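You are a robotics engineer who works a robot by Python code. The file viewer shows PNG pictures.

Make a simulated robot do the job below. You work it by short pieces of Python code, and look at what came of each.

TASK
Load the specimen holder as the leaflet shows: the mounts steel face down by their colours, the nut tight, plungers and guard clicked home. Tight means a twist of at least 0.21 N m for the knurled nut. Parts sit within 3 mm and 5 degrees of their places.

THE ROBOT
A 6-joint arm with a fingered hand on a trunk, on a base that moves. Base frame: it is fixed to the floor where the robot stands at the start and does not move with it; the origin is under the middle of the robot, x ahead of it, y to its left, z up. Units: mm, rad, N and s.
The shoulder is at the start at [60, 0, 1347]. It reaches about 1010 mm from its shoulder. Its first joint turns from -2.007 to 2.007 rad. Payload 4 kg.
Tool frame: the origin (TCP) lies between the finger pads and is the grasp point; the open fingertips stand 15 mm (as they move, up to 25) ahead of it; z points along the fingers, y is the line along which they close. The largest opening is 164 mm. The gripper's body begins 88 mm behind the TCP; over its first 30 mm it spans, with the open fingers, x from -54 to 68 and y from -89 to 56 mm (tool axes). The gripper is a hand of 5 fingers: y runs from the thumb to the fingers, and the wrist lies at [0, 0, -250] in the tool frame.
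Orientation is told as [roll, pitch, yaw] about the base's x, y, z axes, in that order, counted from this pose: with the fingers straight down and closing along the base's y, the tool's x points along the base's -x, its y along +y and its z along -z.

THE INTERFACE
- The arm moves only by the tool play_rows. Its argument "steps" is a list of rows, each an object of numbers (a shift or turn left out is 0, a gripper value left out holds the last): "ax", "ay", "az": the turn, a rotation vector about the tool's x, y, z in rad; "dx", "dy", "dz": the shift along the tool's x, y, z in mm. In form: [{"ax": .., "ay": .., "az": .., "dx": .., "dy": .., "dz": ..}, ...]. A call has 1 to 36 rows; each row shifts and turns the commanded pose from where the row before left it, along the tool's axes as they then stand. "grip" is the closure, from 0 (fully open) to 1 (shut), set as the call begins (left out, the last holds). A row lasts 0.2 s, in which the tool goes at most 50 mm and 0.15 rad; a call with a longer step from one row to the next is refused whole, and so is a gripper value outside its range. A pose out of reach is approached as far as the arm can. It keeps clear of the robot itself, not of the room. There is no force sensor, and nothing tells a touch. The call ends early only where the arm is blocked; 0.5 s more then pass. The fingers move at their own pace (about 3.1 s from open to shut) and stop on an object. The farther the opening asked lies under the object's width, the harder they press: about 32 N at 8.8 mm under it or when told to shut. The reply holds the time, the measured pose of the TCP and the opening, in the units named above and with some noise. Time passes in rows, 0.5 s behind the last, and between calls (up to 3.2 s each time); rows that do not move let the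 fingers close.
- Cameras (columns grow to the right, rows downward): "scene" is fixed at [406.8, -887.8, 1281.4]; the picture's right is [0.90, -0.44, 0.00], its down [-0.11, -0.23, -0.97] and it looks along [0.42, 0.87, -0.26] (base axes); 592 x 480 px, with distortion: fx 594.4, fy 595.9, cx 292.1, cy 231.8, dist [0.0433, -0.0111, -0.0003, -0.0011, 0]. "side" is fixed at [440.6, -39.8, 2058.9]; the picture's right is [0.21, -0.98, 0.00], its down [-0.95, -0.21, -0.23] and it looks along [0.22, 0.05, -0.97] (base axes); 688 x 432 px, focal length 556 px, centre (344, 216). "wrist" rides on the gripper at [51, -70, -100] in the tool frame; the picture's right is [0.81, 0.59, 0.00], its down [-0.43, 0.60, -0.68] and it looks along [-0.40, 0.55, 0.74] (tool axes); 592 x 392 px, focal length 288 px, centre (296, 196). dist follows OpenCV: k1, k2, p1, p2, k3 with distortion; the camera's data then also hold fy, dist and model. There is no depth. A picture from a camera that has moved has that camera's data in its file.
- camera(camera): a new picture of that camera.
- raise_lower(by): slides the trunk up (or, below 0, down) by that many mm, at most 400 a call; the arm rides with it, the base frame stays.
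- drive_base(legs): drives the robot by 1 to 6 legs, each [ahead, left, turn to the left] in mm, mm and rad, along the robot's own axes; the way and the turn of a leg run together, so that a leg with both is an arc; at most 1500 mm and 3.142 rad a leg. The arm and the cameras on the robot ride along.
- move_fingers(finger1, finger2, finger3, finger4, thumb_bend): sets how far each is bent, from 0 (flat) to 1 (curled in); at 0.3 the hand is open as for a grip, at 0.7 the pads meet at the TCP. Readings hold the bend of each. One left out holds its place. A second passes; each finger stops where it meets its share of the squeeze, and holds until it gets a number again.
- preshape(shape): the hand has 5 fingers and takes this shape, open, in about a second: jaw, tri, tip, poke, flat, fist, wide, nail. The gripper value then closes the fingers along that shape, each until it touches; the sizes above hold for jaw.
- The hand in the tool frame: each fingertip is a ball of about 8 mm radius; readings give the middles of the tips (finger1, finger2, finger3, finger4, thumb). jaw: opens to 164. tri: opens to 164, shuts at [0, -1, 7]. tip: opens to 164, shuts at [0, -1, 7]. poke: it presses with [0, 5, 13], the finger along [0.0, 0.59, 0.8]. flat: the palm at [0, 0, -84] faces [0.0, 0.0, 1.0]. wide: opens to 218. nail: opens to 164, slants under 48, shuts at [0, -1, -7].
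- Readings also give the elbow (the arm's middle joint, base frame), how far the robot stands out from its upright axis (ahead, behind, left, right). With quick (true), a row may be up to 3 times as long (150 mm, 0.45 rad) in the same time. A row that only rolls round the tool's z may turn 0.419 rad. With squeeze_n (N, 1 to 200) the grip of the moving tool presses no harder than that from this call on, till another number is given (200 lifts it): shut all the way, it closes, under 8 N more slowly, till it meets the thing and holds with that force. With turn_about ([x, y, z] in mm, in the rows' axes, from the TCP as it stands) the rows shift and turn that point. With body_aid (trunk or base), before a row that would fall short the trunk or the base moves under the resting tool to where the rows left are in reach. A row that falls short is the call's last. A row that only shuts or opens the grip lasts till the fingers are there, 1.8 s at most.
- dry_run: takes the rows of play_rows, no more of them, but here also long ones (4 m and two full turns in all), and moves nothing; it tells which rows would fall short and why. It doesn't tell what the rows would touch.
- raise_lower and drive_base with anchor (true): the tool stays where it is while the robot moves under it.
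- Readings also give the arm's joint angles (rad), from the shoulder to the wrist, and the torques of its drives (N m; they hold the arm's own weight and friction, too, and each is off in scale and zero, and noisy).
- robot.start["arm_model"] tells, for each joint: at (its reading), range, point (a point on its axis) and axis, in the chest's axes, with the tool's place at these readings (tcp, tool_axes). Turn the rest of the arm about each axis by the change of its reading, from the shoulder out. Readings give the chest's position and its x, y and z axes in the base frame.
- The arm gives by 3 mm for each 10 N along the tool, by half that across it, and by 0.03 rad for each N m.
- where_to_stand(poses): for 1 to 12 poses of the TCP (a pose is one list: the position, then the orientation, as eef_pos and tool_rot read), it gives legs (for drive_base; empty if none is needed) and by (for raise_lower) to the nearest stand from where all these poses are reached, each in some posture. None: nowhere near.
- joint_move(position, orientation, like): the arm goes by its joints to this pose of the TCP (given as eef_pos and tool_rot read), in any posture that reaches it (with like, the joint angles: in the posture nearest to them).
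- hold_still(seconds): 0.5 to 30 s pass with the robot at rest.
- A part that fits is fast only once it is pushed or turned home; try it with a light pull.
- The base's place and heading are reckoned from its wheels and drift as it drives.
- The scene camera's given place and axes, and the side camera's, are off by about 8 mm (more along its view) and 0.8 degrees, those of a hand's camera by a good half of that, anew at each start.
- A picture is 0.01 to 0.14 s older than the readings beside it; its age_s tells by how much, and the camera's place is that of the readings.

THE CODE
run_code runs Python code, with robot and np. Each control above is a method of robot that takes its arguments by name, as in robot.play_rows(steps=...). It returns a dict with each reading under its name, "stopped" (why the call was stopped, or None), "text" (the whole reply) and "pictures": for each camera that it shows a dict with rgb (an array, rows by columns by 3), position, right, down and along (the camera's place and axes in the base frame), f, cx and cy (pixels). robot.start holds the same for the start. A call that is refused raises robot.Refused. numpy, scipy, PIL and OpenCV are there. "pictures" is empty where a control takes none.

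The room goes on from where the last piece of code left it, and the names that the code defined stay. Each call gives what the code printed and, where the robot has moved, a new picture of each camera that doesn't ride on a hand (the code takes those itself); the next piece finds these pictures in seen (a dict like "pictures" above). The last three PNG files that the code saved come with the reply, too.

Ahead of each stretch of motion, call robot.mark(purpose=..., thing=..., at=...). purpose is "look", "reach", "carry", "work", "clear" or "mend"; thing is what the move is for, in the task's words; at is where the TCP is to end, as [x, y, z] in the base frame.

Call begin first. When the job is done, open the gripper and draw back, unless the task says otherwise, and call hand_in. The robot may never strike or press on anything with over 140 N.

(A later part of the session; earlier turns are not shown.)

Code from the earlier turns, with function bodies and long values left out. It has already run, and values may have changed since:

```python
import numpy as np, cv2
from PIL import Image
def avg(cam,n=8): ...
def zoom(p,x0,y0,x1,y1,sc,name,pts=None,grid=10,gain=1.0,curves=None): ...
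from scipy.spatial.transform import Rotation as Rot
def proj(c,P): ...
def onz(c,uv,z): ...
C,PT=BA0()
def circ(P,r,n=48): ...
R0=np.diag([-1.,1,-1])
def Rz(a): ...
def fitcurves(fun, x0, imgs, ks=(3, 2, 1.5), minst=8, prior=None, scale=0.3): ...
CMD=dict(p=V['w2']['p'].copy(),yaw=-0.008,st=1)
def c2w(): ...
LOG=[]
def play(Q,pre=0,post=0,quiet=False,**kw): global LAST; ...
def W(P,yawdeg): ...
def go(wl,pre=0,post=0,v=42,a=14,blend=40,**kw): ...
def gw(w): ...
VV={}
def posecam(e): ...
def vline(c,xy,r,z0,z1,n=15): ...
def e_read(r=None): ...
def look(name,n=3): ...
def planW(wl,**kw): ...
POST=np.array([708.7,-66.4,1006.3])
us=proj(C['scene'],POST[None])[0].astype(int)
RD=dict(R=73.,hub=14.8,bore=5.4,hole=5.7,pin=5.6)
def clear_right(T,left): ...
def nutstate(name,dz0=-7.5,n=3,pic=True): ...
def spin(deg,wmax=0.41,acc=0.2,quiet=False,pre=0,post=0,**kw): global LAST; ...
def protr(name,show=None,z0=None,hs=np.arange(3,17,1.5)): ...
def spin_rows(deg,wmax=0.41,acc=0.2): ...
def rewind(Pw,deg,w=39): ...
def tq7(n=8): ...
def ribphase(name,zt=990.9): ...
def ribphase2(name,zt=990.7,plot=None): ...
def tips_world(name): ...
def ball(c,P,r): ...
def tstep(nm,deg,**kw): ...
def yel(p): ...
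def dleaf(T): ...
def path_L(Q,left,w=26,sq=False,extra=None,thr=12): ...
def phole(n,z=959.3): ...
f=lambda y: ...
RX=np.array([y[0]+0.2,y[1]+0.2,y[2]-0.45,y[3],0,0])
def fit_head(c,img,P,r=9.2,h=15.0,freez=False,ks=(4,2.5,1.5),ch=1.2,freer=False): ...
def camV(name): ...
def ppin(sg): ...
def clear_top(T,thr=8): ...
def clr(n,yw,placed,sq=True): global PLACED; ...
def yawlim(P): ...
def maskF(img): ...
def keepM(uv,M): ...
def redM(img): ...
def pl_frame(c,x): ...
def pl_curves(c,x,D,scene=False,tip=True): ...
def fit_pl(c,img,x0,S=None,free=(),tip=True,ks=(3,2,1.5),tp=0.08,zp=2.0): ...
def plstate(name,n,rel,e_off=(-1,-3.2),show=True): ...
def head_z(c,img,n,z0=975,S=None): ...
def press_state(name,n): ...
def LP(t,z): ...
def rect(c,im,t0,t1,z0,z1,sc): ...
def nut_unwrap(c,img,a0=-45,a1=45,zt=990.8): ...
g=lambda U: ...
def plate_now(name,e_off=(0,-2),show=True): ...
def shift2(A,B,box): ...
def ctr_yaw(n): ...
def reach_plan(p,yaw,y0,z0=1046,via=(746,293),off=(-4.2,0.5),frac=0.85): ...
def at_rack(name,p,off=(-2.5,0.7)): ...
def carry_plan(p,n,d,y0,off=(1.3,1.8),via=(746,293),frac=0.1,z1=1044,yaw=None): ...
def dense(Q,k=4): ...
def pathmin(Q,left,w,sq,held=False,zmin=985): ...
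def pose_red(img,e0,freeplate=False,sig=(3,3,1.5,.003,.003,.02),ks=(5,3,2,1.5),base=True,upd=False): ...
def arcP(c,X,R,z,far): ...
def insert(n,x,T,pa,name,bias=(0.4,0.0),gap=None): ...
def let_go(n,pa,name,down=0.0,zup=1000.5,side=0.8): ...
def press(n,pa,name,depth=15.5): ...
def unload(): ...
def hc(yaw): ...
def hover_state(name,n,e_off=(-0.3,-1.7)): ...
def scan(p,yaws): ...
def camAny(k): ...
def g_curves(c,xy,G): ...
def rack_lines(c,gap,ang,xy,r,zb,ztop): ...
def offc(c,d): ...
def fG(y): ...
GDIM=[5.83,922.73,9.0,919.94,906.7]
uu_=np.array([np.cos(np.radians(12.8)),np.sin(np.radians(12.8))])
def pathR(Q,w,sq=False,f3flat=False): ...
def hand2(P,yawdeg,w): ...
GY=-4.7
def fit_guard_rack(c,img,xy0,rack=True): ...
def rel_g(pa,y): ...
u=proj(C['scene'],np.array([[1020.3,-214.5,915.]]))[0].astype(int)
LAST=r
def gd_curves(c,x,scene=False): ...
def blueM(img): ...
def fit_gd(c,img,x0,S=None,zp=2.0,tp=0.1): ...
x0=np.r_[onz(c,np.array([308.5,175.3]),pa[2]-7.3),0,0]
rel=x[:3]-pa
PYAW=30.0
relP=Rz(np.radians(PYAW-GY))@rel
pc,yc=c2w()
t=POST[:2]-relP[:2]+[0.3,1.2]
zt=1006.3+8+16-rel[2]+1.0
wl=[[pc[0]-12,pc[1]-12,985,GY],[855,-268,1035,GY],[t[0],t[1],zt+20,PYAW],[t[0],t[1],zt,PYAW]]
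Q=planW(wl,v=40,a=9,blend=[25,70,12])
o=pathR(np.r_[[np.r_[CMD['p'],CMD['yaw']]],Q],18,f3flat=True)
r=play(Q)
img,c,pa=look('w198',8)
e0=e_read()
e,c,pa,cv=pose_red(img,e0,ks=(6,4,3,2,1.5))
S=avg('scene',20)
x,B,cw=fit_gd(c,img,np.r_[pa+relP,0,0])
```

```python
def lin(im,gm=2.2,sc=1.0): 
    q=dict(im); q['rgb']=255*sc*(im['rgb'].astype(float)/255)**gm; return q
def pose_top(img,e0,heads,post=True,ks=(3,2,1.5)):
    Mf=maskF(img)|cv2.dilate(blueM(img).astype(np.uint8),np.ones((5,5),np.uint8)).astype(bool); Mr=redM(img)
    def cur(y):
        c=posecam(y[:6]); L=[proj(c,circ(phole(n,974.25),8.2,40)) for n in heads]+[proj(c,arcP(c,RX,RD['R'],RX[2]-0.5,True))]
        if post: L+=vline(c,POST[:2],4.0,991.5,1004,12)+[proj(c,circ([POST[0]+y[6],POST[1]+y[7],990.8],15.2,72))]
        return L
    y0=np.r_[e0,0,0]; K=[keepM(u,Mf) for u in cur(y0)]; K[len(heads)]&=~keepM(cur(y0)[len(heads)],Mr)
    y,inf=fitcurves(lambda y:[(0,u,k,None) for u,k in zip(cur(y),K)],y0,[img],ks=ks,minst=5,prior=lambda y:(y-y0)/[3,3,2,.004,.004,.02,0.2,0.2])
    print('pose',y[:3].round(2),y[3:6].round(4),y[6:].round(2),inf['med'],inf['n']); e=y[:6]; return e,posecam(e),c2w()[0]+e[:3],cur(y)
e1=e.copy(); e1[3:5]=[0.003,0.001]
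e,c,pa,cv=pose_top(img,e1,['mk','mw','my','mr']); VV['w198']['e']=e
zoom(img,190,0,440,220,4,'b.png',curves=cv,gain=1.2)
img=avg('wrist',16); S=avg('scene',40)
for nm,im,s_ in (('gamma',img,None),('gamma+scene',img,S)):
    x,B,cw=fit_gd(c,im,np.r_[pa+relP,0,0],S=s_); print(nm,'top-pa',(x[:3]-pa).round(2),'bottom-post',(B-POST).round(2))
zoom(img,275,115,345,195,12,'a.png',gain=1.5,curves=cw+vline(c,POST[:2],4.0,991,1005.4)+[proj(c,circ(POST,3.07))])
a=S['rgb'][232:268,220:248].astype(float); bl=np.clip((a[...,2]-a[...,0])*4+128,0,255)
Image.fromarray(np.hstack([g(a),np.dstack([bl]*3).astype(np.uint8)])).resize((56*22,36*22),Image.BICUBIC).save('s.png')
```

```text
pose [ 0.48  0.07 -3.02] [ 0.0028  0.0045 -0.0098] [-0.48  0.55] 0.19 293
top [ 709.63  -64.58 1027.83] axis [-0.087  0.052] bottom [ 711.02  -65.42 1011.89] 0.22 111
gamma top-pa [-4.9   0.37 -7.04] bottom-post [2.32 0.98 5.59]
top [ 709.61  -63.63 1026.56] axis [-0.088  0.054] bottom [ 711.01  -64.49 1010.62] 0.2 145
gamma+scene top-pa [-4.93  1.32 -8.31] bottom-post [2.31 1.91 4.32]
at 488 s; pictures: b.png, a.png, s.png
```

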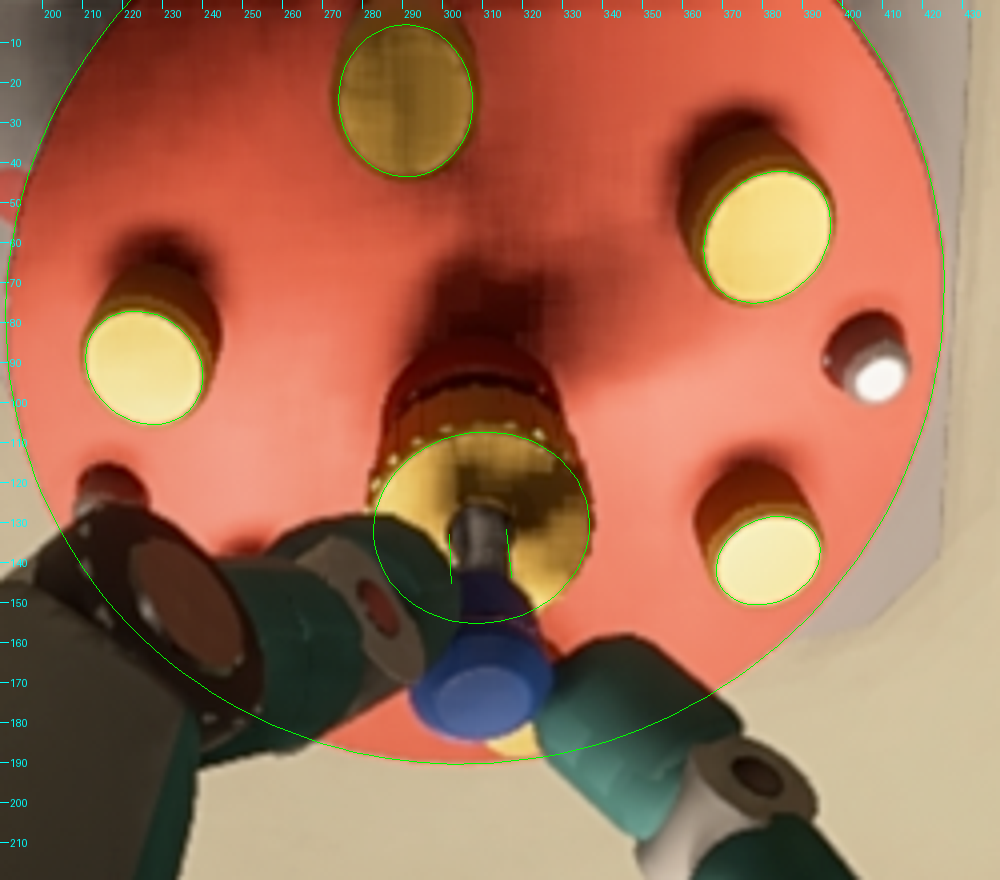

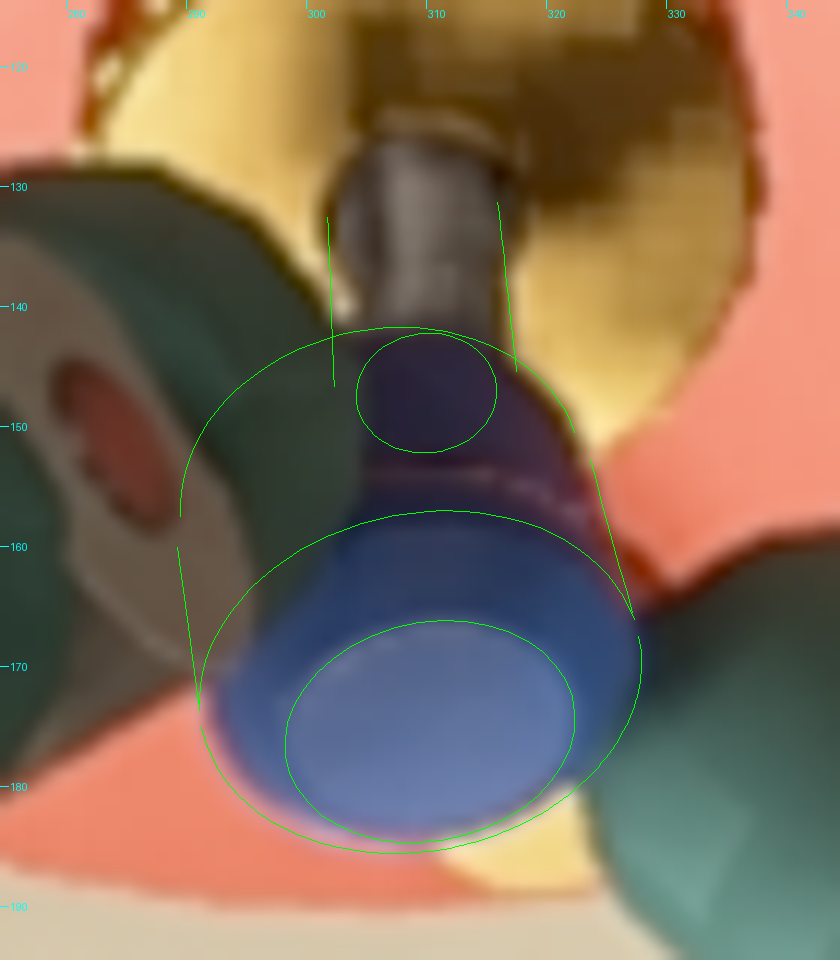

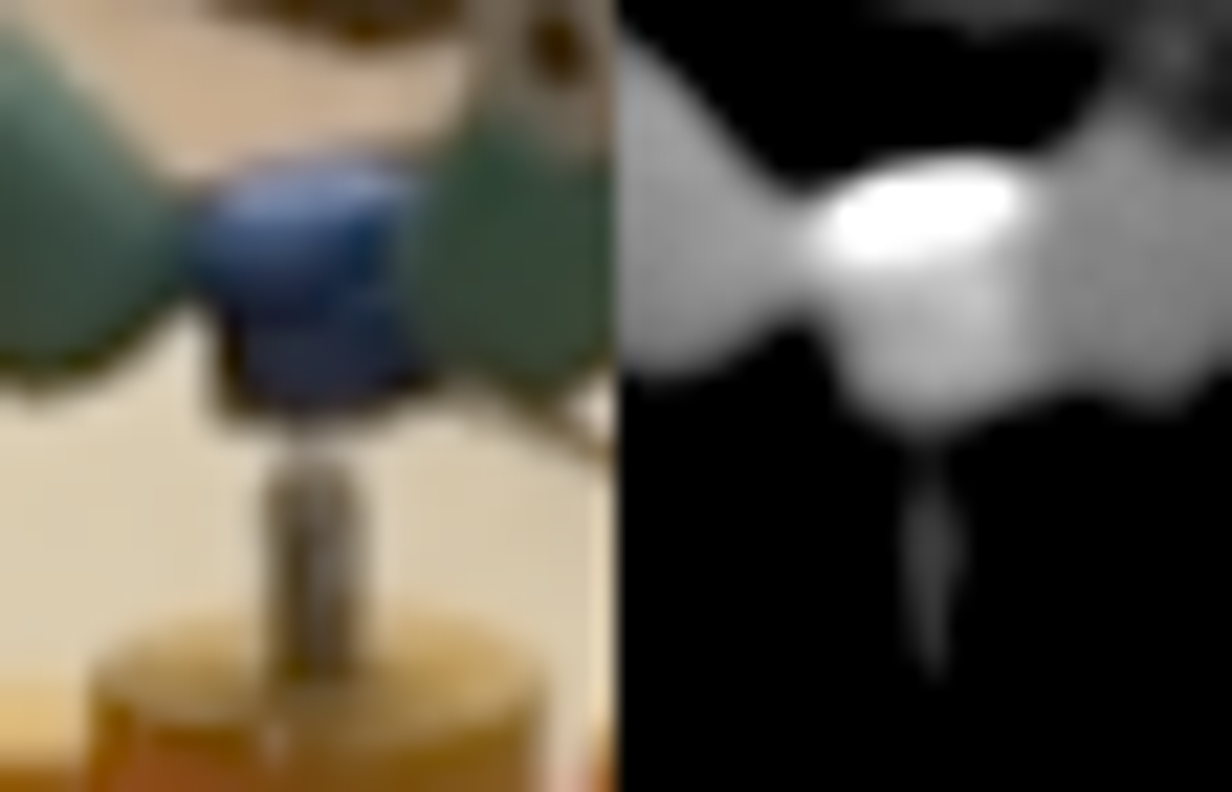

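```python
TILT=np.zeros(3)
def playT(steps,**kw):
    "steps: (position in command frame, tilt rotation vector in world); yaw stays"
    global TILT,LAST
    p=CMD['p'].copy(); Rb=Rz(CMD['yaw'])@R0; Rc=Rot.from_rotvec(TILT).as_matrix()@Rb; rows=[]
    for q,tl in steps:
        Rn=Rot.from_rotvec(tl).as_matrix()@Rb; d_=Rc.T@(q-p); a_=Rot.from_matrix(Rc.T@Rn).as_rotvec()
        rows.append(dict(dx=float(d_[0]),dy=float(d_[1]),dz=float(d_[2]),ax=float(a_[0]),ay=float(a_[1]),az=float(a_[2]))); p=np.array(q,float); Rc=Rn
    r=robot.play_rows(steps=rows,**kw); CMD['p']=p; TILT=np.array(steps[-1][1],float); LAST=r; LOG.append((p.copy(),CMD['yaw'],r))
    if r['stopped']: print('STOPPED',r['text']); raise RuntimeError('stopped')
    print('t',r['time_s'],'cmd(w)',c2w()[0].round(1),'read-cmd',(np.array(r['eef_pos'])-p).round(1),r['tool_rot'],'tq',r['joint torques'],r['bend']); return r
Bm=POST+[2.4,1.6,4.6]; axis=np.array([-0.085,0.05,1.]); axis/=np.linalg.norm(axis)
tl=np.cross(axis,[0,0,1.]); M=Rot.from_rotvec(tl).as_matrix(); print(tl,M@axis)
relB=Bm-pa; dP=(POST+[0,0,4.0]-M@relB)-pa; print(dP)
p0=CMD['p'].copy()
r=playT([(p0+f_*dP,f_*tl) for f_ in (0.25,0.7,1.0)])
def gstate(name,relT,ax0=(0,0),useS=True):
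    img,c,pa=look(name,10); e0=e_read(); e0[:2]+=(0,0.2); e0[2]+=2.0; e0[3:5]=TILT[:2]+[0.003,0.003]; e0[5]=-0.01
    e,c,pa,cv=pose_top(img,e0,['mk','mw','my','mr'],ks=(6,4,3,2,1.5)); VV[name]['e']=e
    S=avg('scene',24)
    for s_ in (None,S):
        x,B,cw=fit_gd(c,img,np.r_[pa+relT,ax0],S=s_); print('   top-pa',(x[:3]-pa).round(2),'bottom-post',(B-POST).round(2))
    zoom(img,265,105,355,200,9,'a.png',gain=1.5,curves=cw+vline(c,POST[:2],4.0,991,1005.4)+[proj(c,circ(POST,3.07))])
    zoom(S,us[0]-20,us[1]-22,us[0]+20,us[1]+18,20,'s.png',gain=1.6,curves=gd_curves(C['scene'],x,True)[2:]+vline(C['scene'],POST[:2],4,992,1005.4))
    zoom(img,190,0,440,220,3.5,'b.png',curves=cv,gain=1.2)
    return img,c,pa,x,B
relT=M@np.array([-4.9,1.0,-7.9])
img,c,pa,x,B=gstate('w199',relT)
```

```text
[ 0.04975863  0.08458968 -0.        ] [-1.36377161e-04  8.02218591e-05  9.99999987e-01]
[-0.38796764 -2.78354844 -1.01280389]
t 488.6 cmd(w) [ 713.7  -67.8 1036.9] read-cmd [-0.3  1.7 -1.2] [0.086, 0.05, 0.528] tq [0.19, -14.02, 0.52, -6.09, -0.15, 0.04, 0.2] [0.0, 0.63, 0.02, 0.0, 0.69]
pose [ 0.73 -0.84 -2.48] [ 0.0529  0.0832 -0.0072] [-1.43 -0.29] 0.19 289
top [ 708.87  -66.63 1026.41] axis [-0.002 -0.004] bottom [ 708.9   -66.57 1010.38] 0.22 109
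   top-pa [-5.52  2.02 -7.99] bottom-post [ 0.2  -0.17  4.08]
top [ 708.92  -66.95 1026.79] axis [-0.004 -0.004] bottom [ 708.98  -66.88 1010.76] 0.17 144
   top-pa [-5.48  1.7  -7.62] bottom-post [ 0.28 -0.48  4.46]
at 489 s; pictures: scene, side, a.png, s.png, b.png
```

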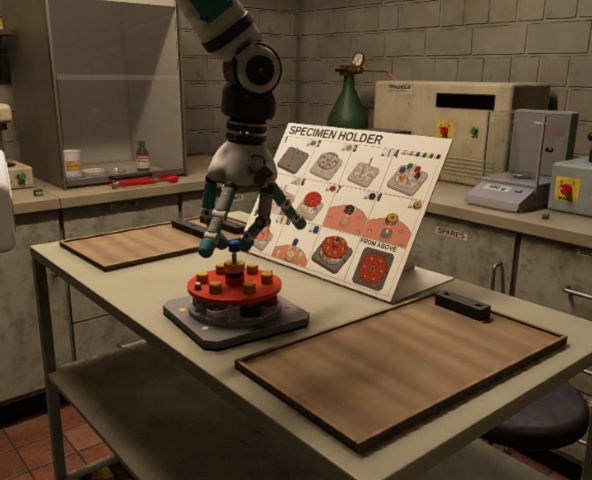

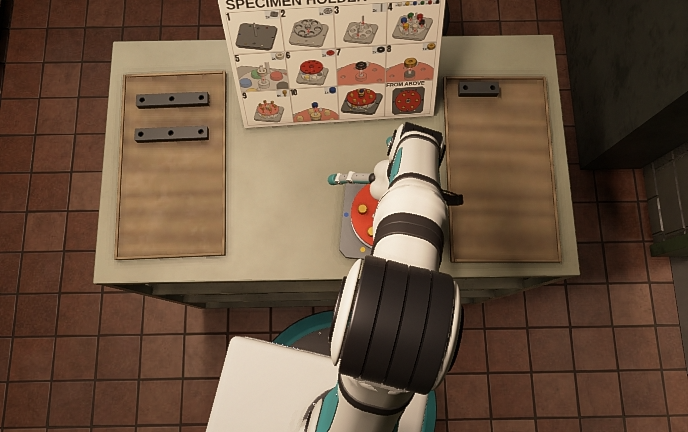

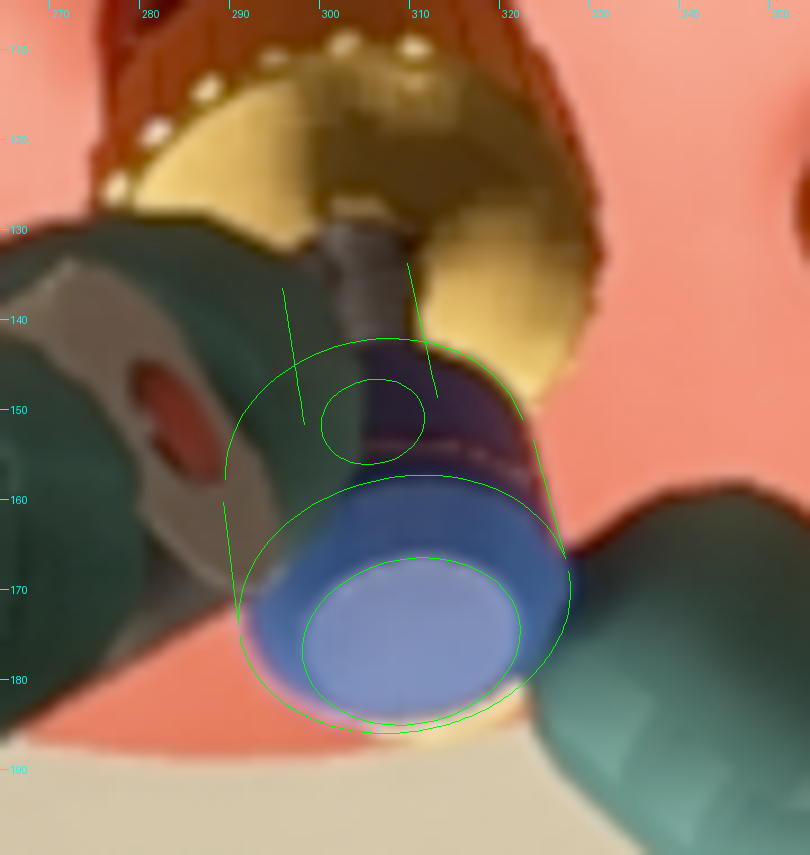

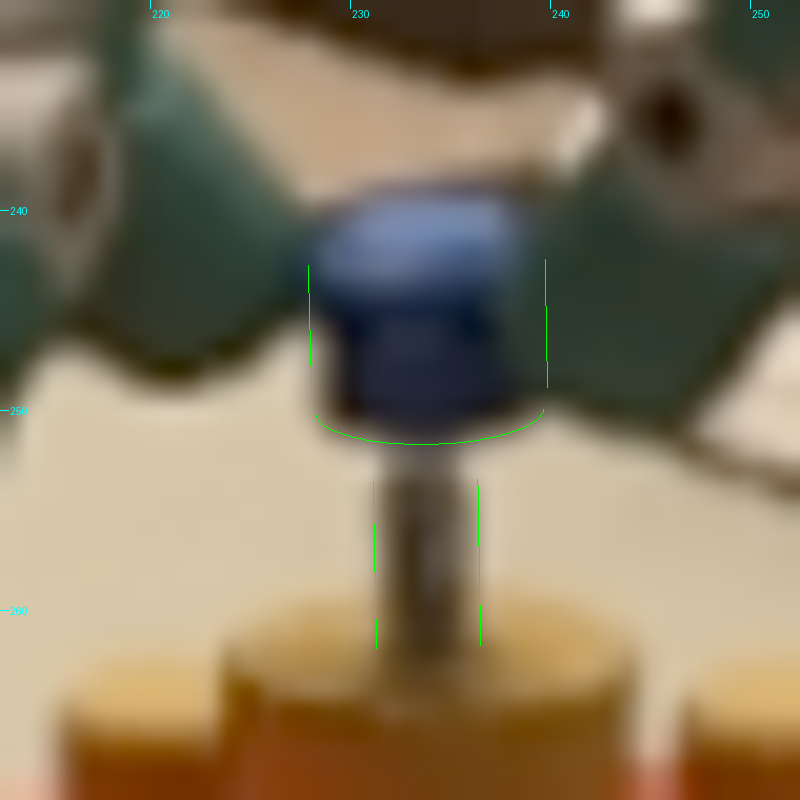

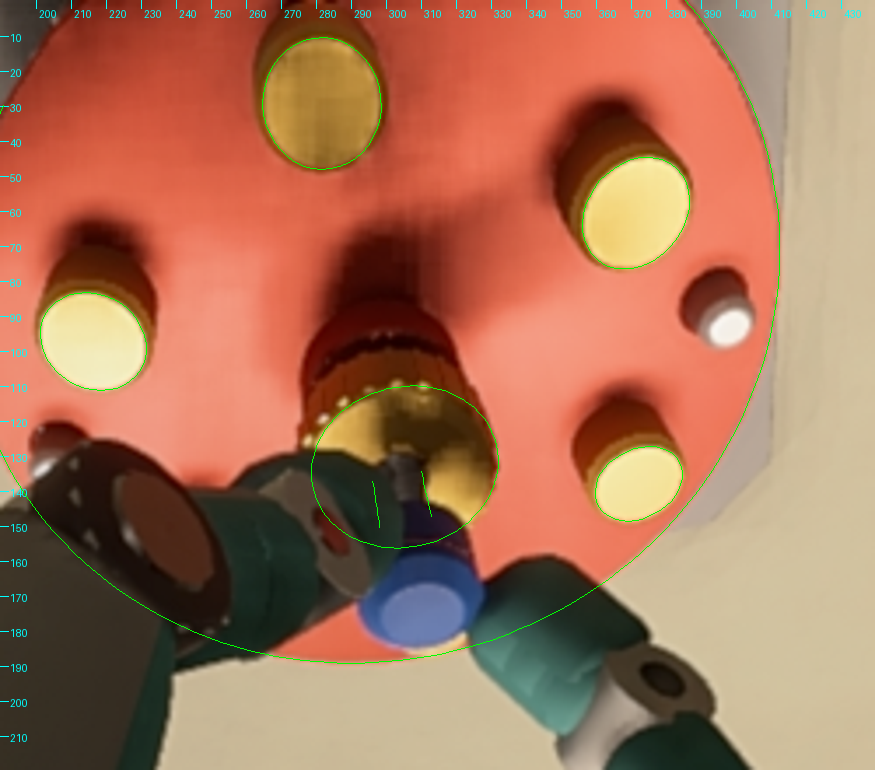

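```python
p0=CMD['p'].copy(); dd=np.array([-0.4,0.3,0])
r=playT([(p0+dd+[0,0,-k],TILT) for k in (1.2,3.5,6.0,8.5,10.5,11.8)])
img,c,pa,x,B=gstate('w200',x[:3]-pa)
```

```text
t 490.1 cmd(w) [ 713.3  -67.5 1025.1] read-cmd [-1.9  1.4 -1.4] [0.086, 0.05, 0.528] tq [-0.16, -14.15, 0.51, -5.09, 0.04, 0.13, 0.19] [0.0, 0.63, 0.02, 0.0, 0.69]
pose [-0.01 -0.64 -1.13] [ 0.0525  0.0867 -0.0063] [-0.98  0.95] 0.18 281
top [ 707.72  -66.43 1016.41] axis [-0.012 -0.01 ] bottom [ 707.92  -66.26 1000.38] 0.28 108
   top-pa [-5.54  1.72 -7.55] bottom-post [-0.78  0.14 -5.92]
top [ 707.74  -66.51 1016.5 ] axis [-0.015 -0.017] bottom [ 707.98  -66.24 1000.48] 0.21 147
   top-pa [-5.52  1.64 -7.45] bottom-post [-0.72  0.16 -5.82]
at 490 s; pictures: scene, side, a.png, s.png, b.png
```

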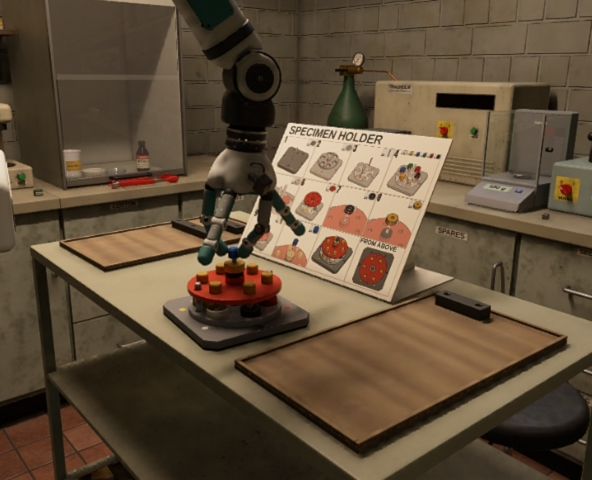

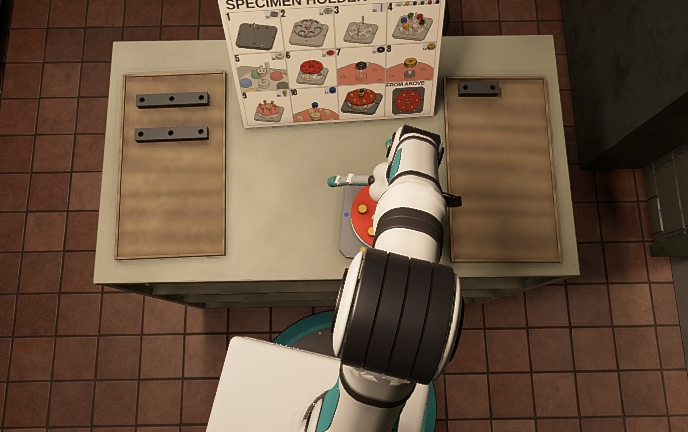

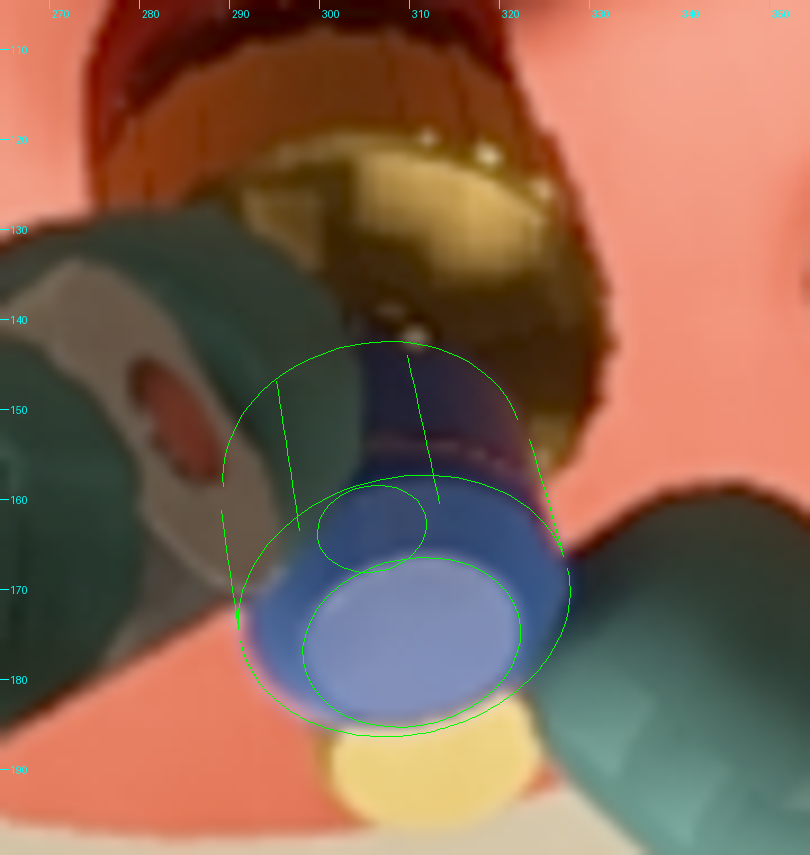

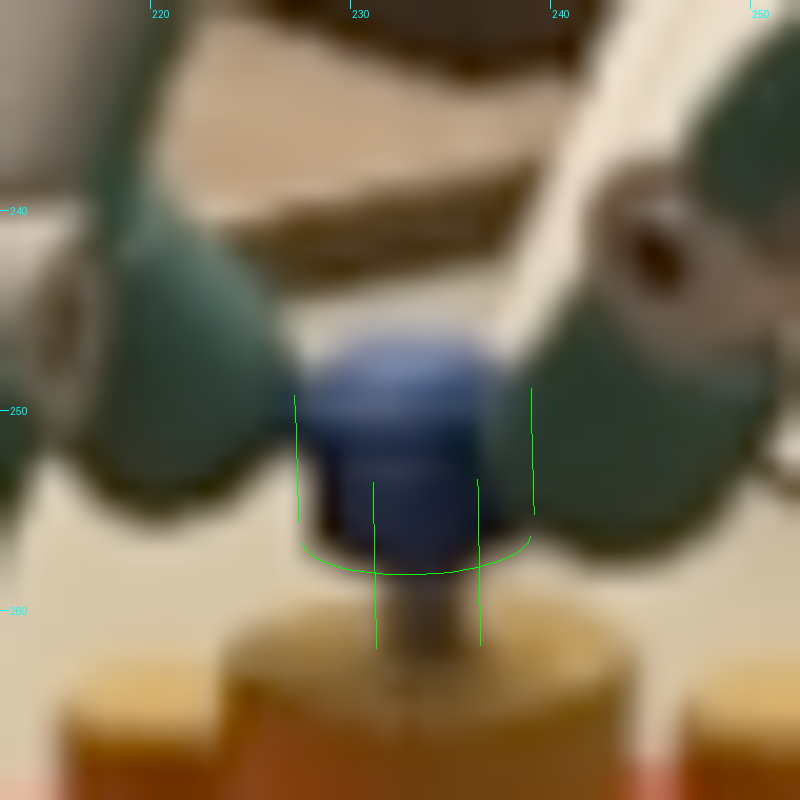

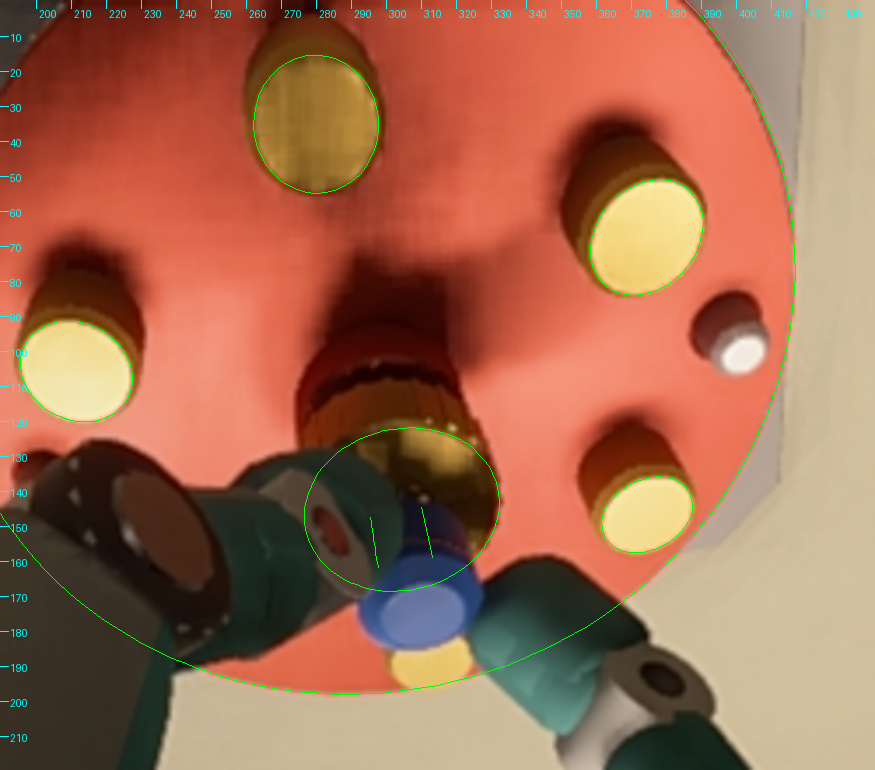

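```python
p0=CMD['p'].copy(); dd=np.array([0.4,0.0,0])
r=playT([(p0+dd+[0,0,-k],TILT) for k in (1.3,3.2,5.0)])
img,c,pa,x,B=gstate('w201',x[:3]-pa)
```

```text
t 490.9 cmd(w) [ 713.7  -67.5 1020.1] read-cmd [-1.1  0.1  0.5] [0.086, 0.05, 0.528] tq [0.26, -13.4, 0.45, -5.71, 0.03, -0.32, 0.16] [0.0, 0.63, 0.02, 0.0, 0.69]
pose [ 0.72 -0.71  0.4 ] [ 0.053   0.0868 -0.0064] [-0.89  0.96] 0.16 285
top [ 708.47  -65.56 1012.9 ] axis [ 0.012 -0.   ] bottom [708.27 -65.55 996.87] 0.26 111
   top-pa [-5.92  2.66 -7.59] bottom-post [-0.43  0.85 -9.43]
top [ 708.64  -66.64 1014.21] axis [-0.008  0.01 ] bottom [708.76 -66.79 998.18] 0.23 149
   top-pa [-5.74  1.59 -6.28] bottom-post [ 0.06 -0.39 -8.12]
at 491 s; pictures: scene, side, a.png, s.png, b.png
```

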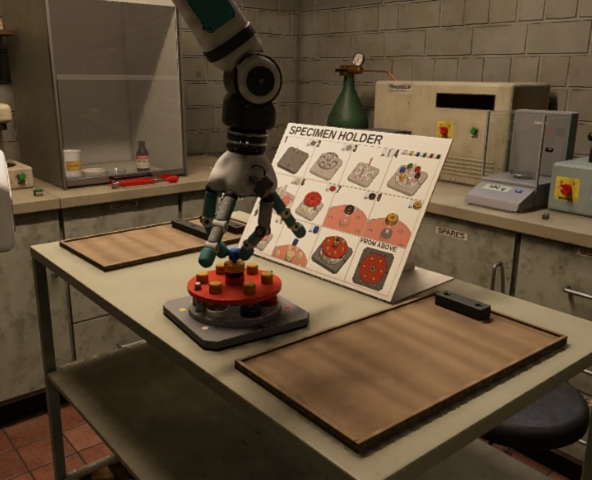

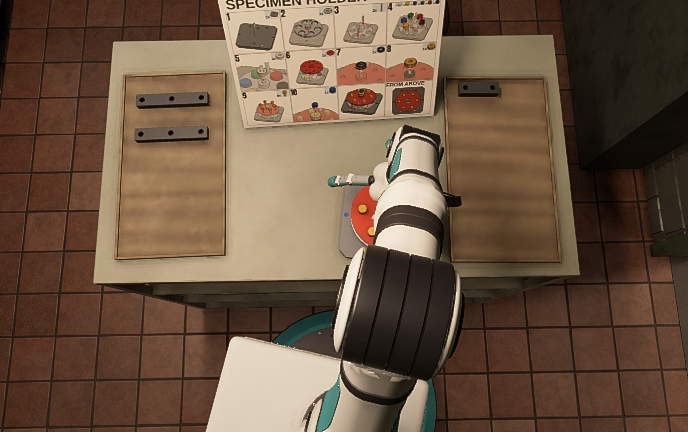

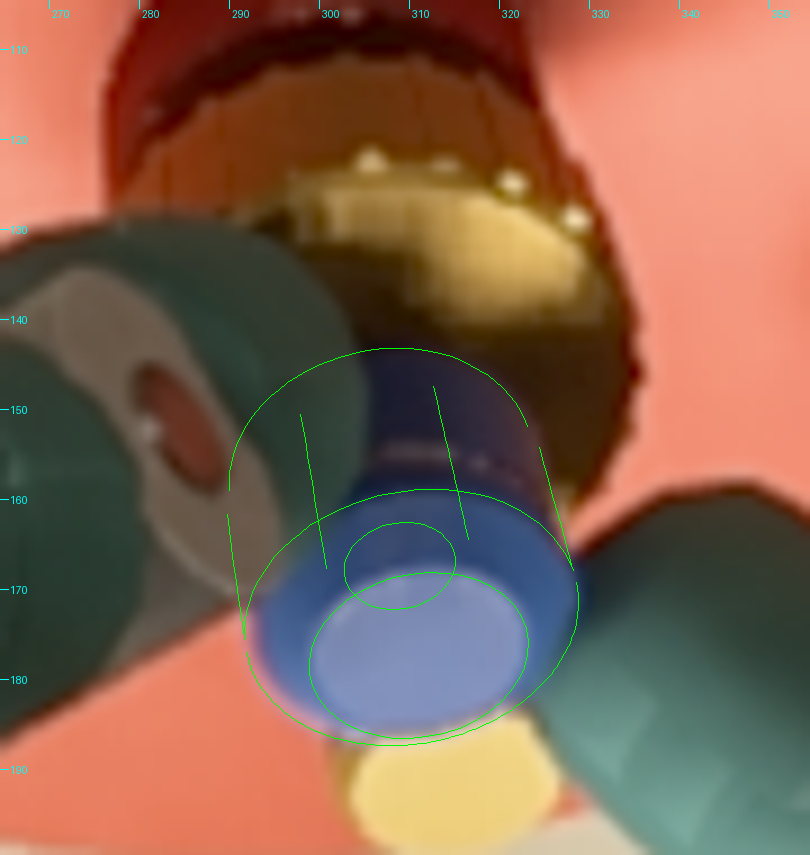

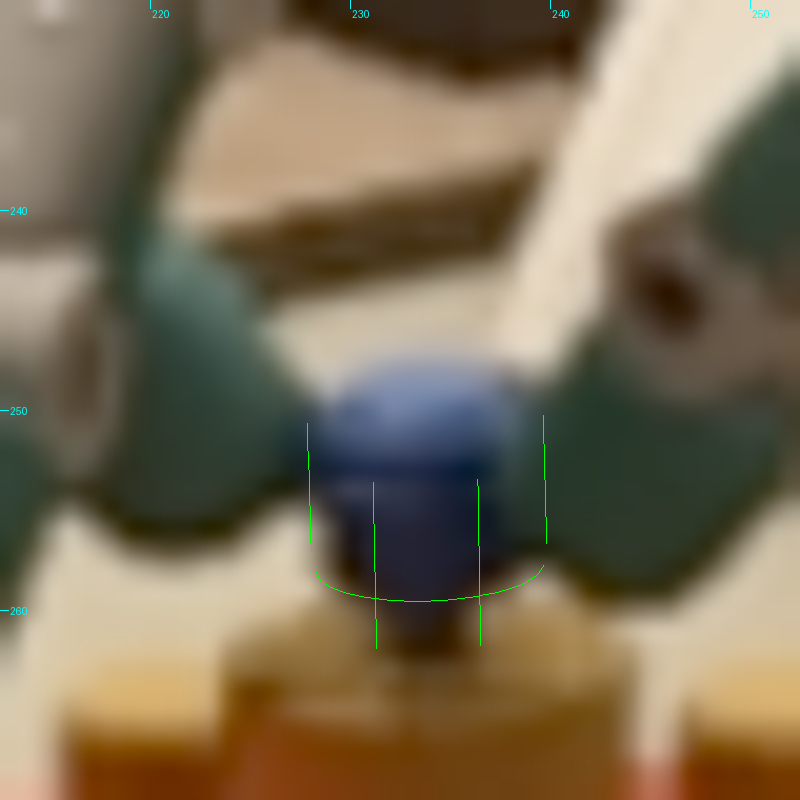

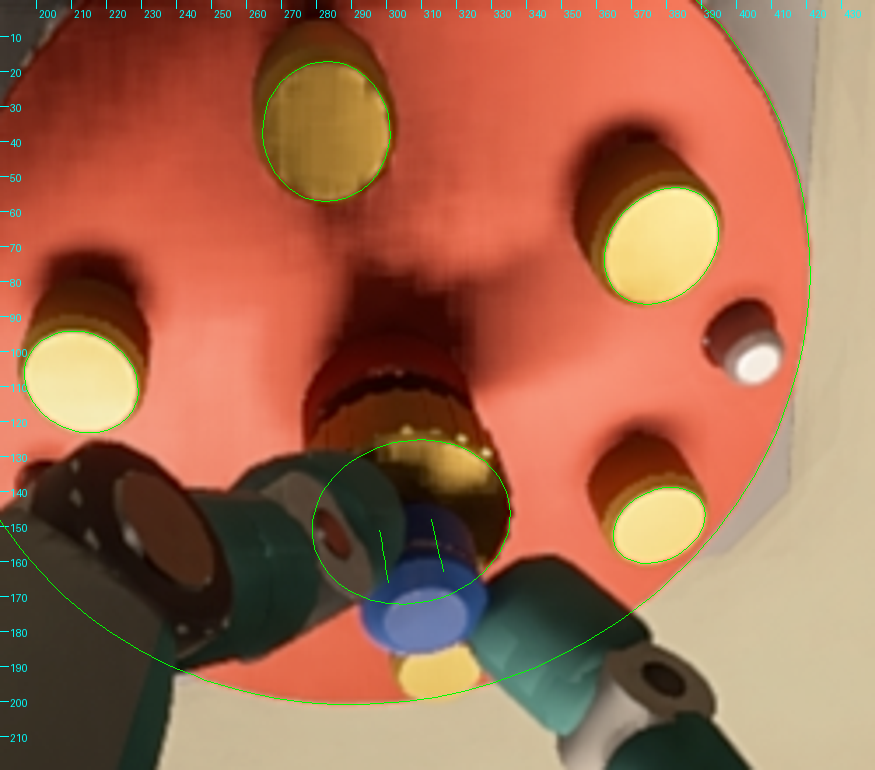

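```python
p0=CMD['p'].copy(); dP=np.r_[POST[:2]-pa[:2],1042.0-pa[2]]+[0,0,0.8]; T0=TILT.copy(); print(dP)
robot.mark(purpose='reach',thing='blue guard',at=[float(POST[0]),float(POST[1]),1041.])
steps=[(p0+[0,0,1.0],T0),(p0+[0,0,1.3],T0)]+[(p0+dP*np.array([a_,a_,b_]),T0*(1-c_)) for a_,b_,c_ in ((0.15,0.1,0.0),(0.4,0.25,0.1),(0.65,0.5,0.35),(0.85,0.75,0.65),(0.97,0.93,0.9),(1,1,1))]
r=playT(steps,grip=gw(37),squeeze_n=28); print(r['fingertips'],r['shape'],r['grip_width'])
def gstate2(name,z0=1014.1):
    img,c,pa=look(name,10); e0=e_read(); e0[:2]+=(0,0.2); e0[2]+=1.0; e0[3:5]=[0.003,0.003]; e0[5]=-0.008
    e,c,pa,cv=pose_top(img,e0,['mk','mw','my','mr'],ks=(6,4,3,2,1.5)); VV[name]['e']=e
    S=avg('scene',30)
    for s_ in (None,S):
        x,B,cw=fit_gd(c,img,np.r_[POST[:2],z0,0,0],S=s_); print('   top-post',(x[:3]-POST).round(2),'pa-post',(pa-POST).round(2))
    zoom(img,255,95,345,190,9,'a.png',gain=1.5,curves=cw)
    zoom(S,us[0]-20,us[1]-22,us[0]+20,us[1]+18,20,'s.png',gain=1.6,curves=gd_curves(C['scene'],x,True)[2:])
    return img,c,pa,x,S
img,c,pa,x,S_g0=gstate2('w202'); x_g0=x.copy()
```

```text
[-5.68558174  1.82169833 22.31486398]
t 492.9 cmd(w) [ 708.   -65.7 1042.4] read-cmd [ 0.4  2.3 -1. ] [0.003, 0.001, 0.523] tq [0.39, -12.65, 0.4, -6.07, -0.05, -0.02, 0.15] [0.0, 0.66, 0.58, 0.0, 0.69]
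[[113.3, -36.3, -11.4], [9.0, 11.6, 6.6], [-19.7, 26.3, 8.3], [-113.4, -36.5, -10.6], [-0.2, -9.9, 7.0]] tri 17.3
pose [ 1.43 -0.5  -1.94] [ 0.0009  0.0027 -0.0065] [-1.3   0.01] 0.19 267
top [ 708.46  -64.66 1010.77] axis [0.    0.038] bottom [708.46 -65.27 994.75] 0.12 115
   top-post [-0.24  1.74  4.47] pa-post [ 0.71  0.2  34.16]
top [ 708.39  -66.67 1014.22] axis [-0.005  0.019] bottom [708.48 -66.98 998.19] 0.24 155
   top-post [-0.31 -0.27  7.92] pa-post [ 0.71  0.2  34.16]
at 493 s; pictures: scene, side, a.png, s.png
```

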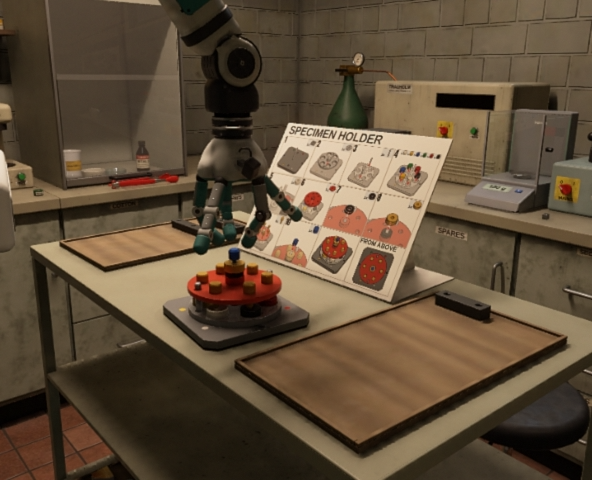

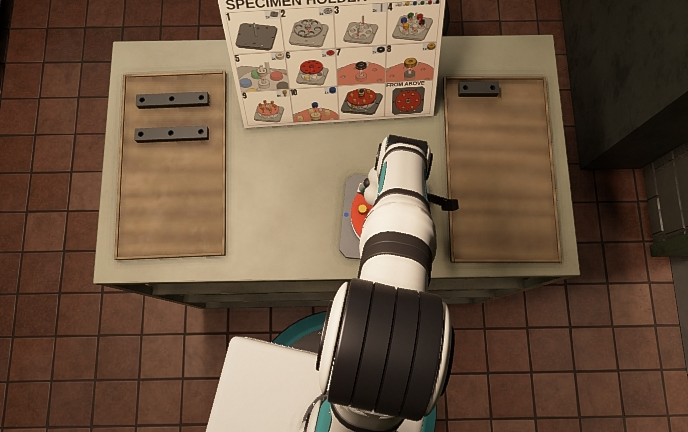

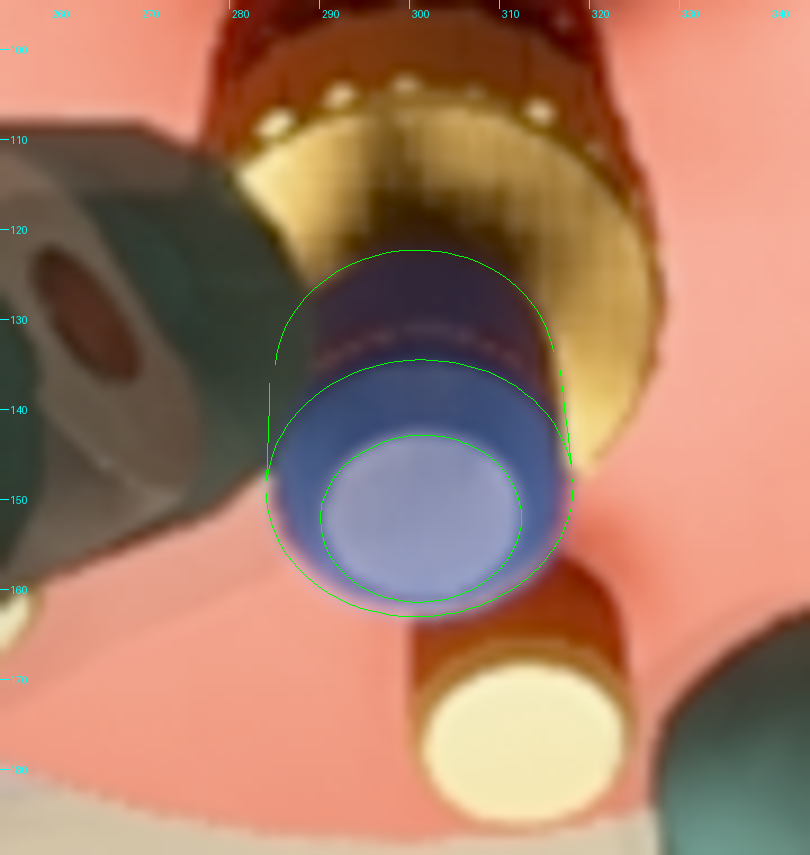

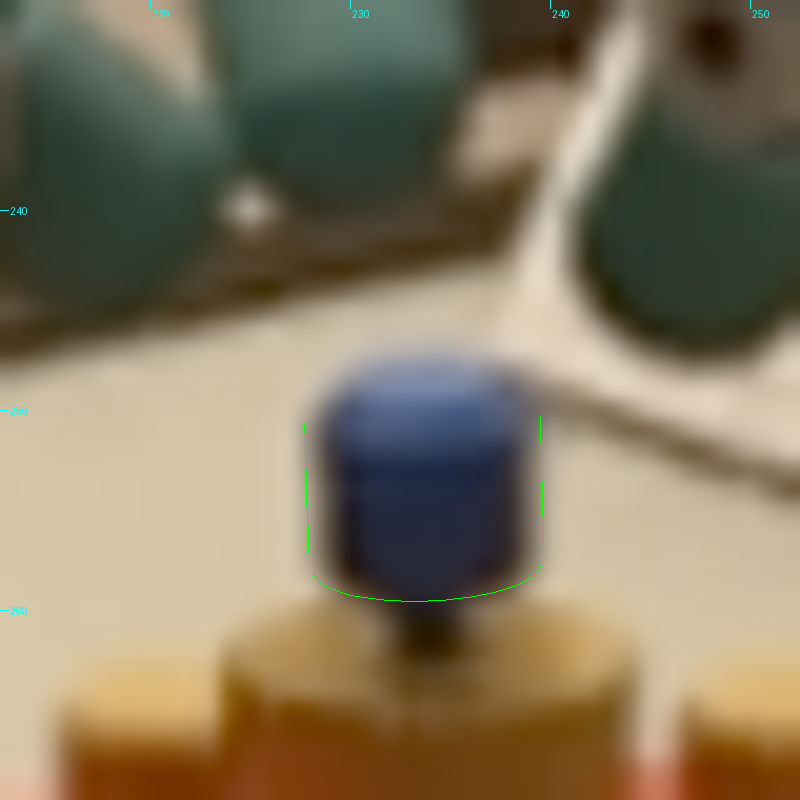

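```python
pc,yc=c2w(); P=pc+np.r_[0.7*(POST[:2]-pa[:2])+[-0.3,0],0]
robot.mark(purpose='work',thing='blue guard',at=[float(POST[0]),float(POST[1]),1036.])
r=play([W(P+[0,0,0.5],PYAW)],post=2,grip=1.0,squeeze_n=28); print(r['fingertips'],r['bend'])
assert r['grip_width']<6
dz=-18.0
r=play([W(P+[0,0,k],PYAW) for k in (0.12*dz,0.35*dz,0.62*dz,0.87*dz,dz)]); print(r['fingertips'],r['bend'])
img,c,pa=look('w203',6); e0=e_read(); e0[:2]+=(0,-1); e0[5]=-0.008
e,c,pa,cv=pose_top(img,e0,['mk','mw','my','mr'],ks=(6,4,3,2,1.5),post=False); VV['w203']['e']=e; print('pa-post',(pa-POST).round(2))
S=avg('scene',30)
zoom(img,235,85,365,215,6.5,'a.png',gain=1.5,curves=gd_curves(c,x_g0))
zoom(S,us[0]-20,us[1]-22,us[0]+20,us[1]+18,20,'s.png',gain=1.6,curves=gd_curves(C['scene'],x_g0,True)[2:])
for q in (S_g0,S): print(q['rgb'][244:266,229:232].astype(float).mean(1)[:,0].round().astype(int))
```

```text
t 495.4 rows 3 cmd(w) [ 707.2  -65.8 1042.9] 30.0 read-cmd [-0.6  0.9  0.3] [0.003 0.001] 0.001 w 0.0 tq [0.2, -13.04, 0.7, -6.06, -0.15, -0.15, 0.18]
[[104.8, -34.0, -4.4], [4.9, 4.6, 7.3], [-4.2, 3.4, 10.5], [-104.8, -33.5, -3.4], [0.3, -3.3, 6.1]] [0.13, 0.7, 0.67, 0.13, 0.7]
t 497.0 rows 5 cmd(w) [ 707.2  -65.8 1024.4] 30.0 read-cmd [-0.2  2.4  8.4] [ 0.    -0.008] 0.001 w 0.0 tq [0.71, -2.21, 0.61, 0.22, -0.31, -0.53, 0.21]
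[[91.0, -30.3, 3.6], [7.5, 4.7, 6.9], [-4.2, 3.4, 10.5], [-91.4, -29.6, 4.1], [0.4, -3.7, 5.6]] [0.25, 0.7, 0.67, 0.26, 0.7]
pose [0.91 0.57 9.64] [ 0.0014 -0.004  -0.0049] [0. 0.] 0.17 225
pa-post [-0.61  1.14 27.74]
[ 78 153 177 174 143  95  50  36  24  19  24  23  23  24  32  65  97 115
 113 109 109  82]
[ 10  11  11  12  10   7   6  14  19  20  25  24  24  25  34  83 143 151
 127 109  97  65]
at 497 s; pictures: scene, side, a.png, s.png
```

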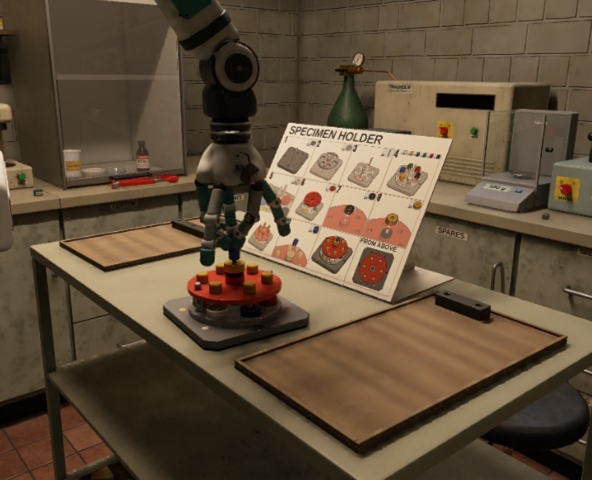

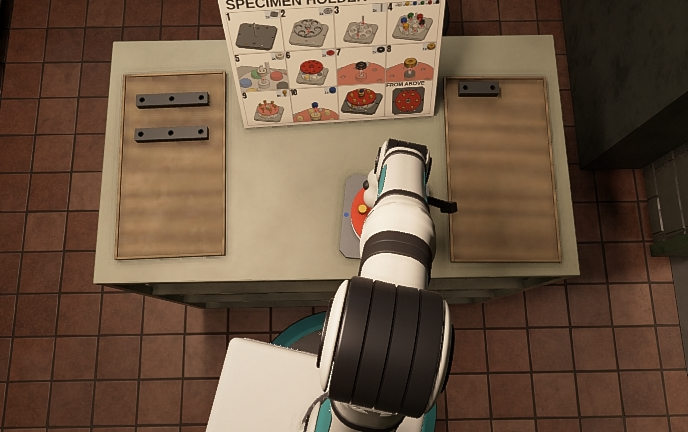

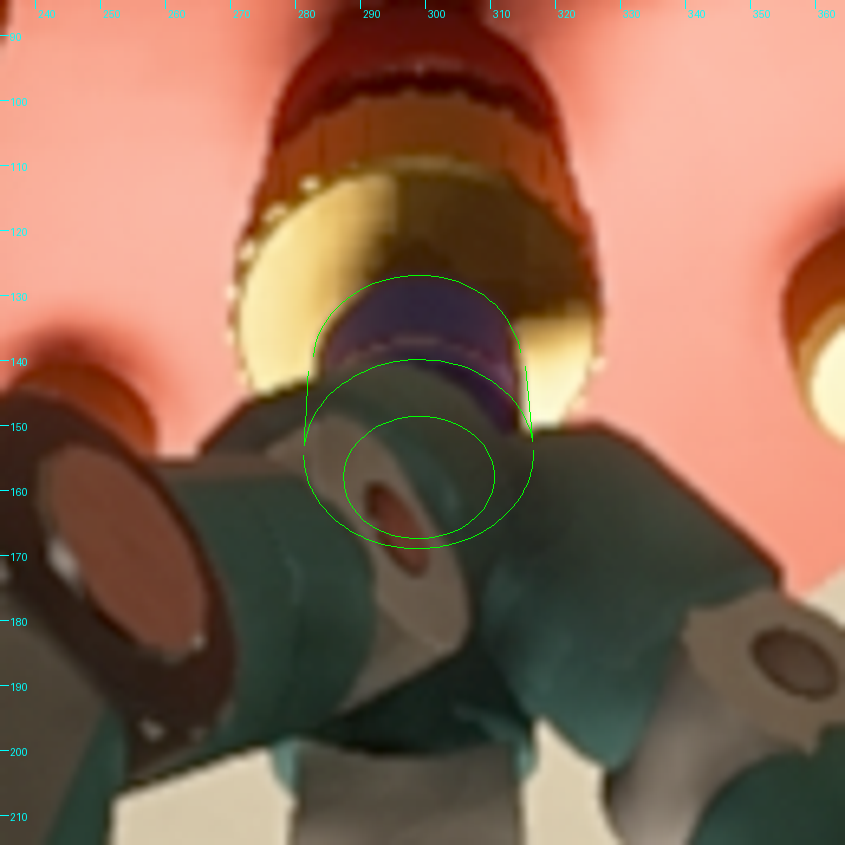

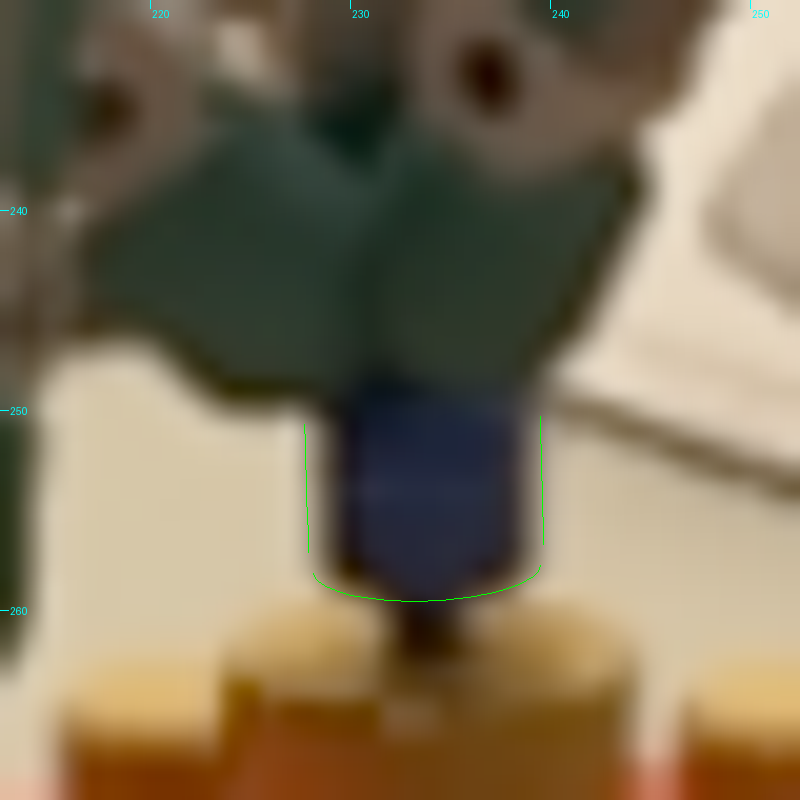

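```python
L=[]
for k,V in VV.items():
    try: cc=camAny(k)
    except Exception: continue
    P=LP(np.array([-225.,-255,-225,-255]),np.array([955.,955,985,985])); u_=proj(cc,P); dep=((P-cc['t'])@cc['R'])[:,2]
    if (u_[:,0]>3).all() and (u_[:,0]<589).all() and (u_[:,1]>3).all() and (u_[:,1]<389).all() and dep.min()>50:
        a=rect(cc,V['img'],-215,-270,950,990,2).astype(float); red=((a[...,0]>a[...,1]*2)&(a[...,0]>60)).mean(); blue=((a[...,2]>a[...,1]*1.2)&(a[...,2]>30)).mean()
        if red>0.2 and blue>0.004: L.append((round(float(abs(np.cross(u_[1]-u_[0],u_[2]-u_[0])))),k))
L.sort(reverse=True); print(L[:12])
ims=[rect(camAny(k),VV[k]['img'],-205,-280,940,990,9) for _,k in L[:4]]
while len(ims)<4: ims.append(ims[0]*0)
Image.fromarray(np.vstack([np.hstack(ims[:2]),np.hstack(ims[2:])])).save('a.png')
```

```text
[(1492, 'w199'), (1382, 'w203'), (1371, 'w198'), (1326, 'w202'), (877, 'w112'), (818, 'w80')]
at 497 s; pictures: a.png
```

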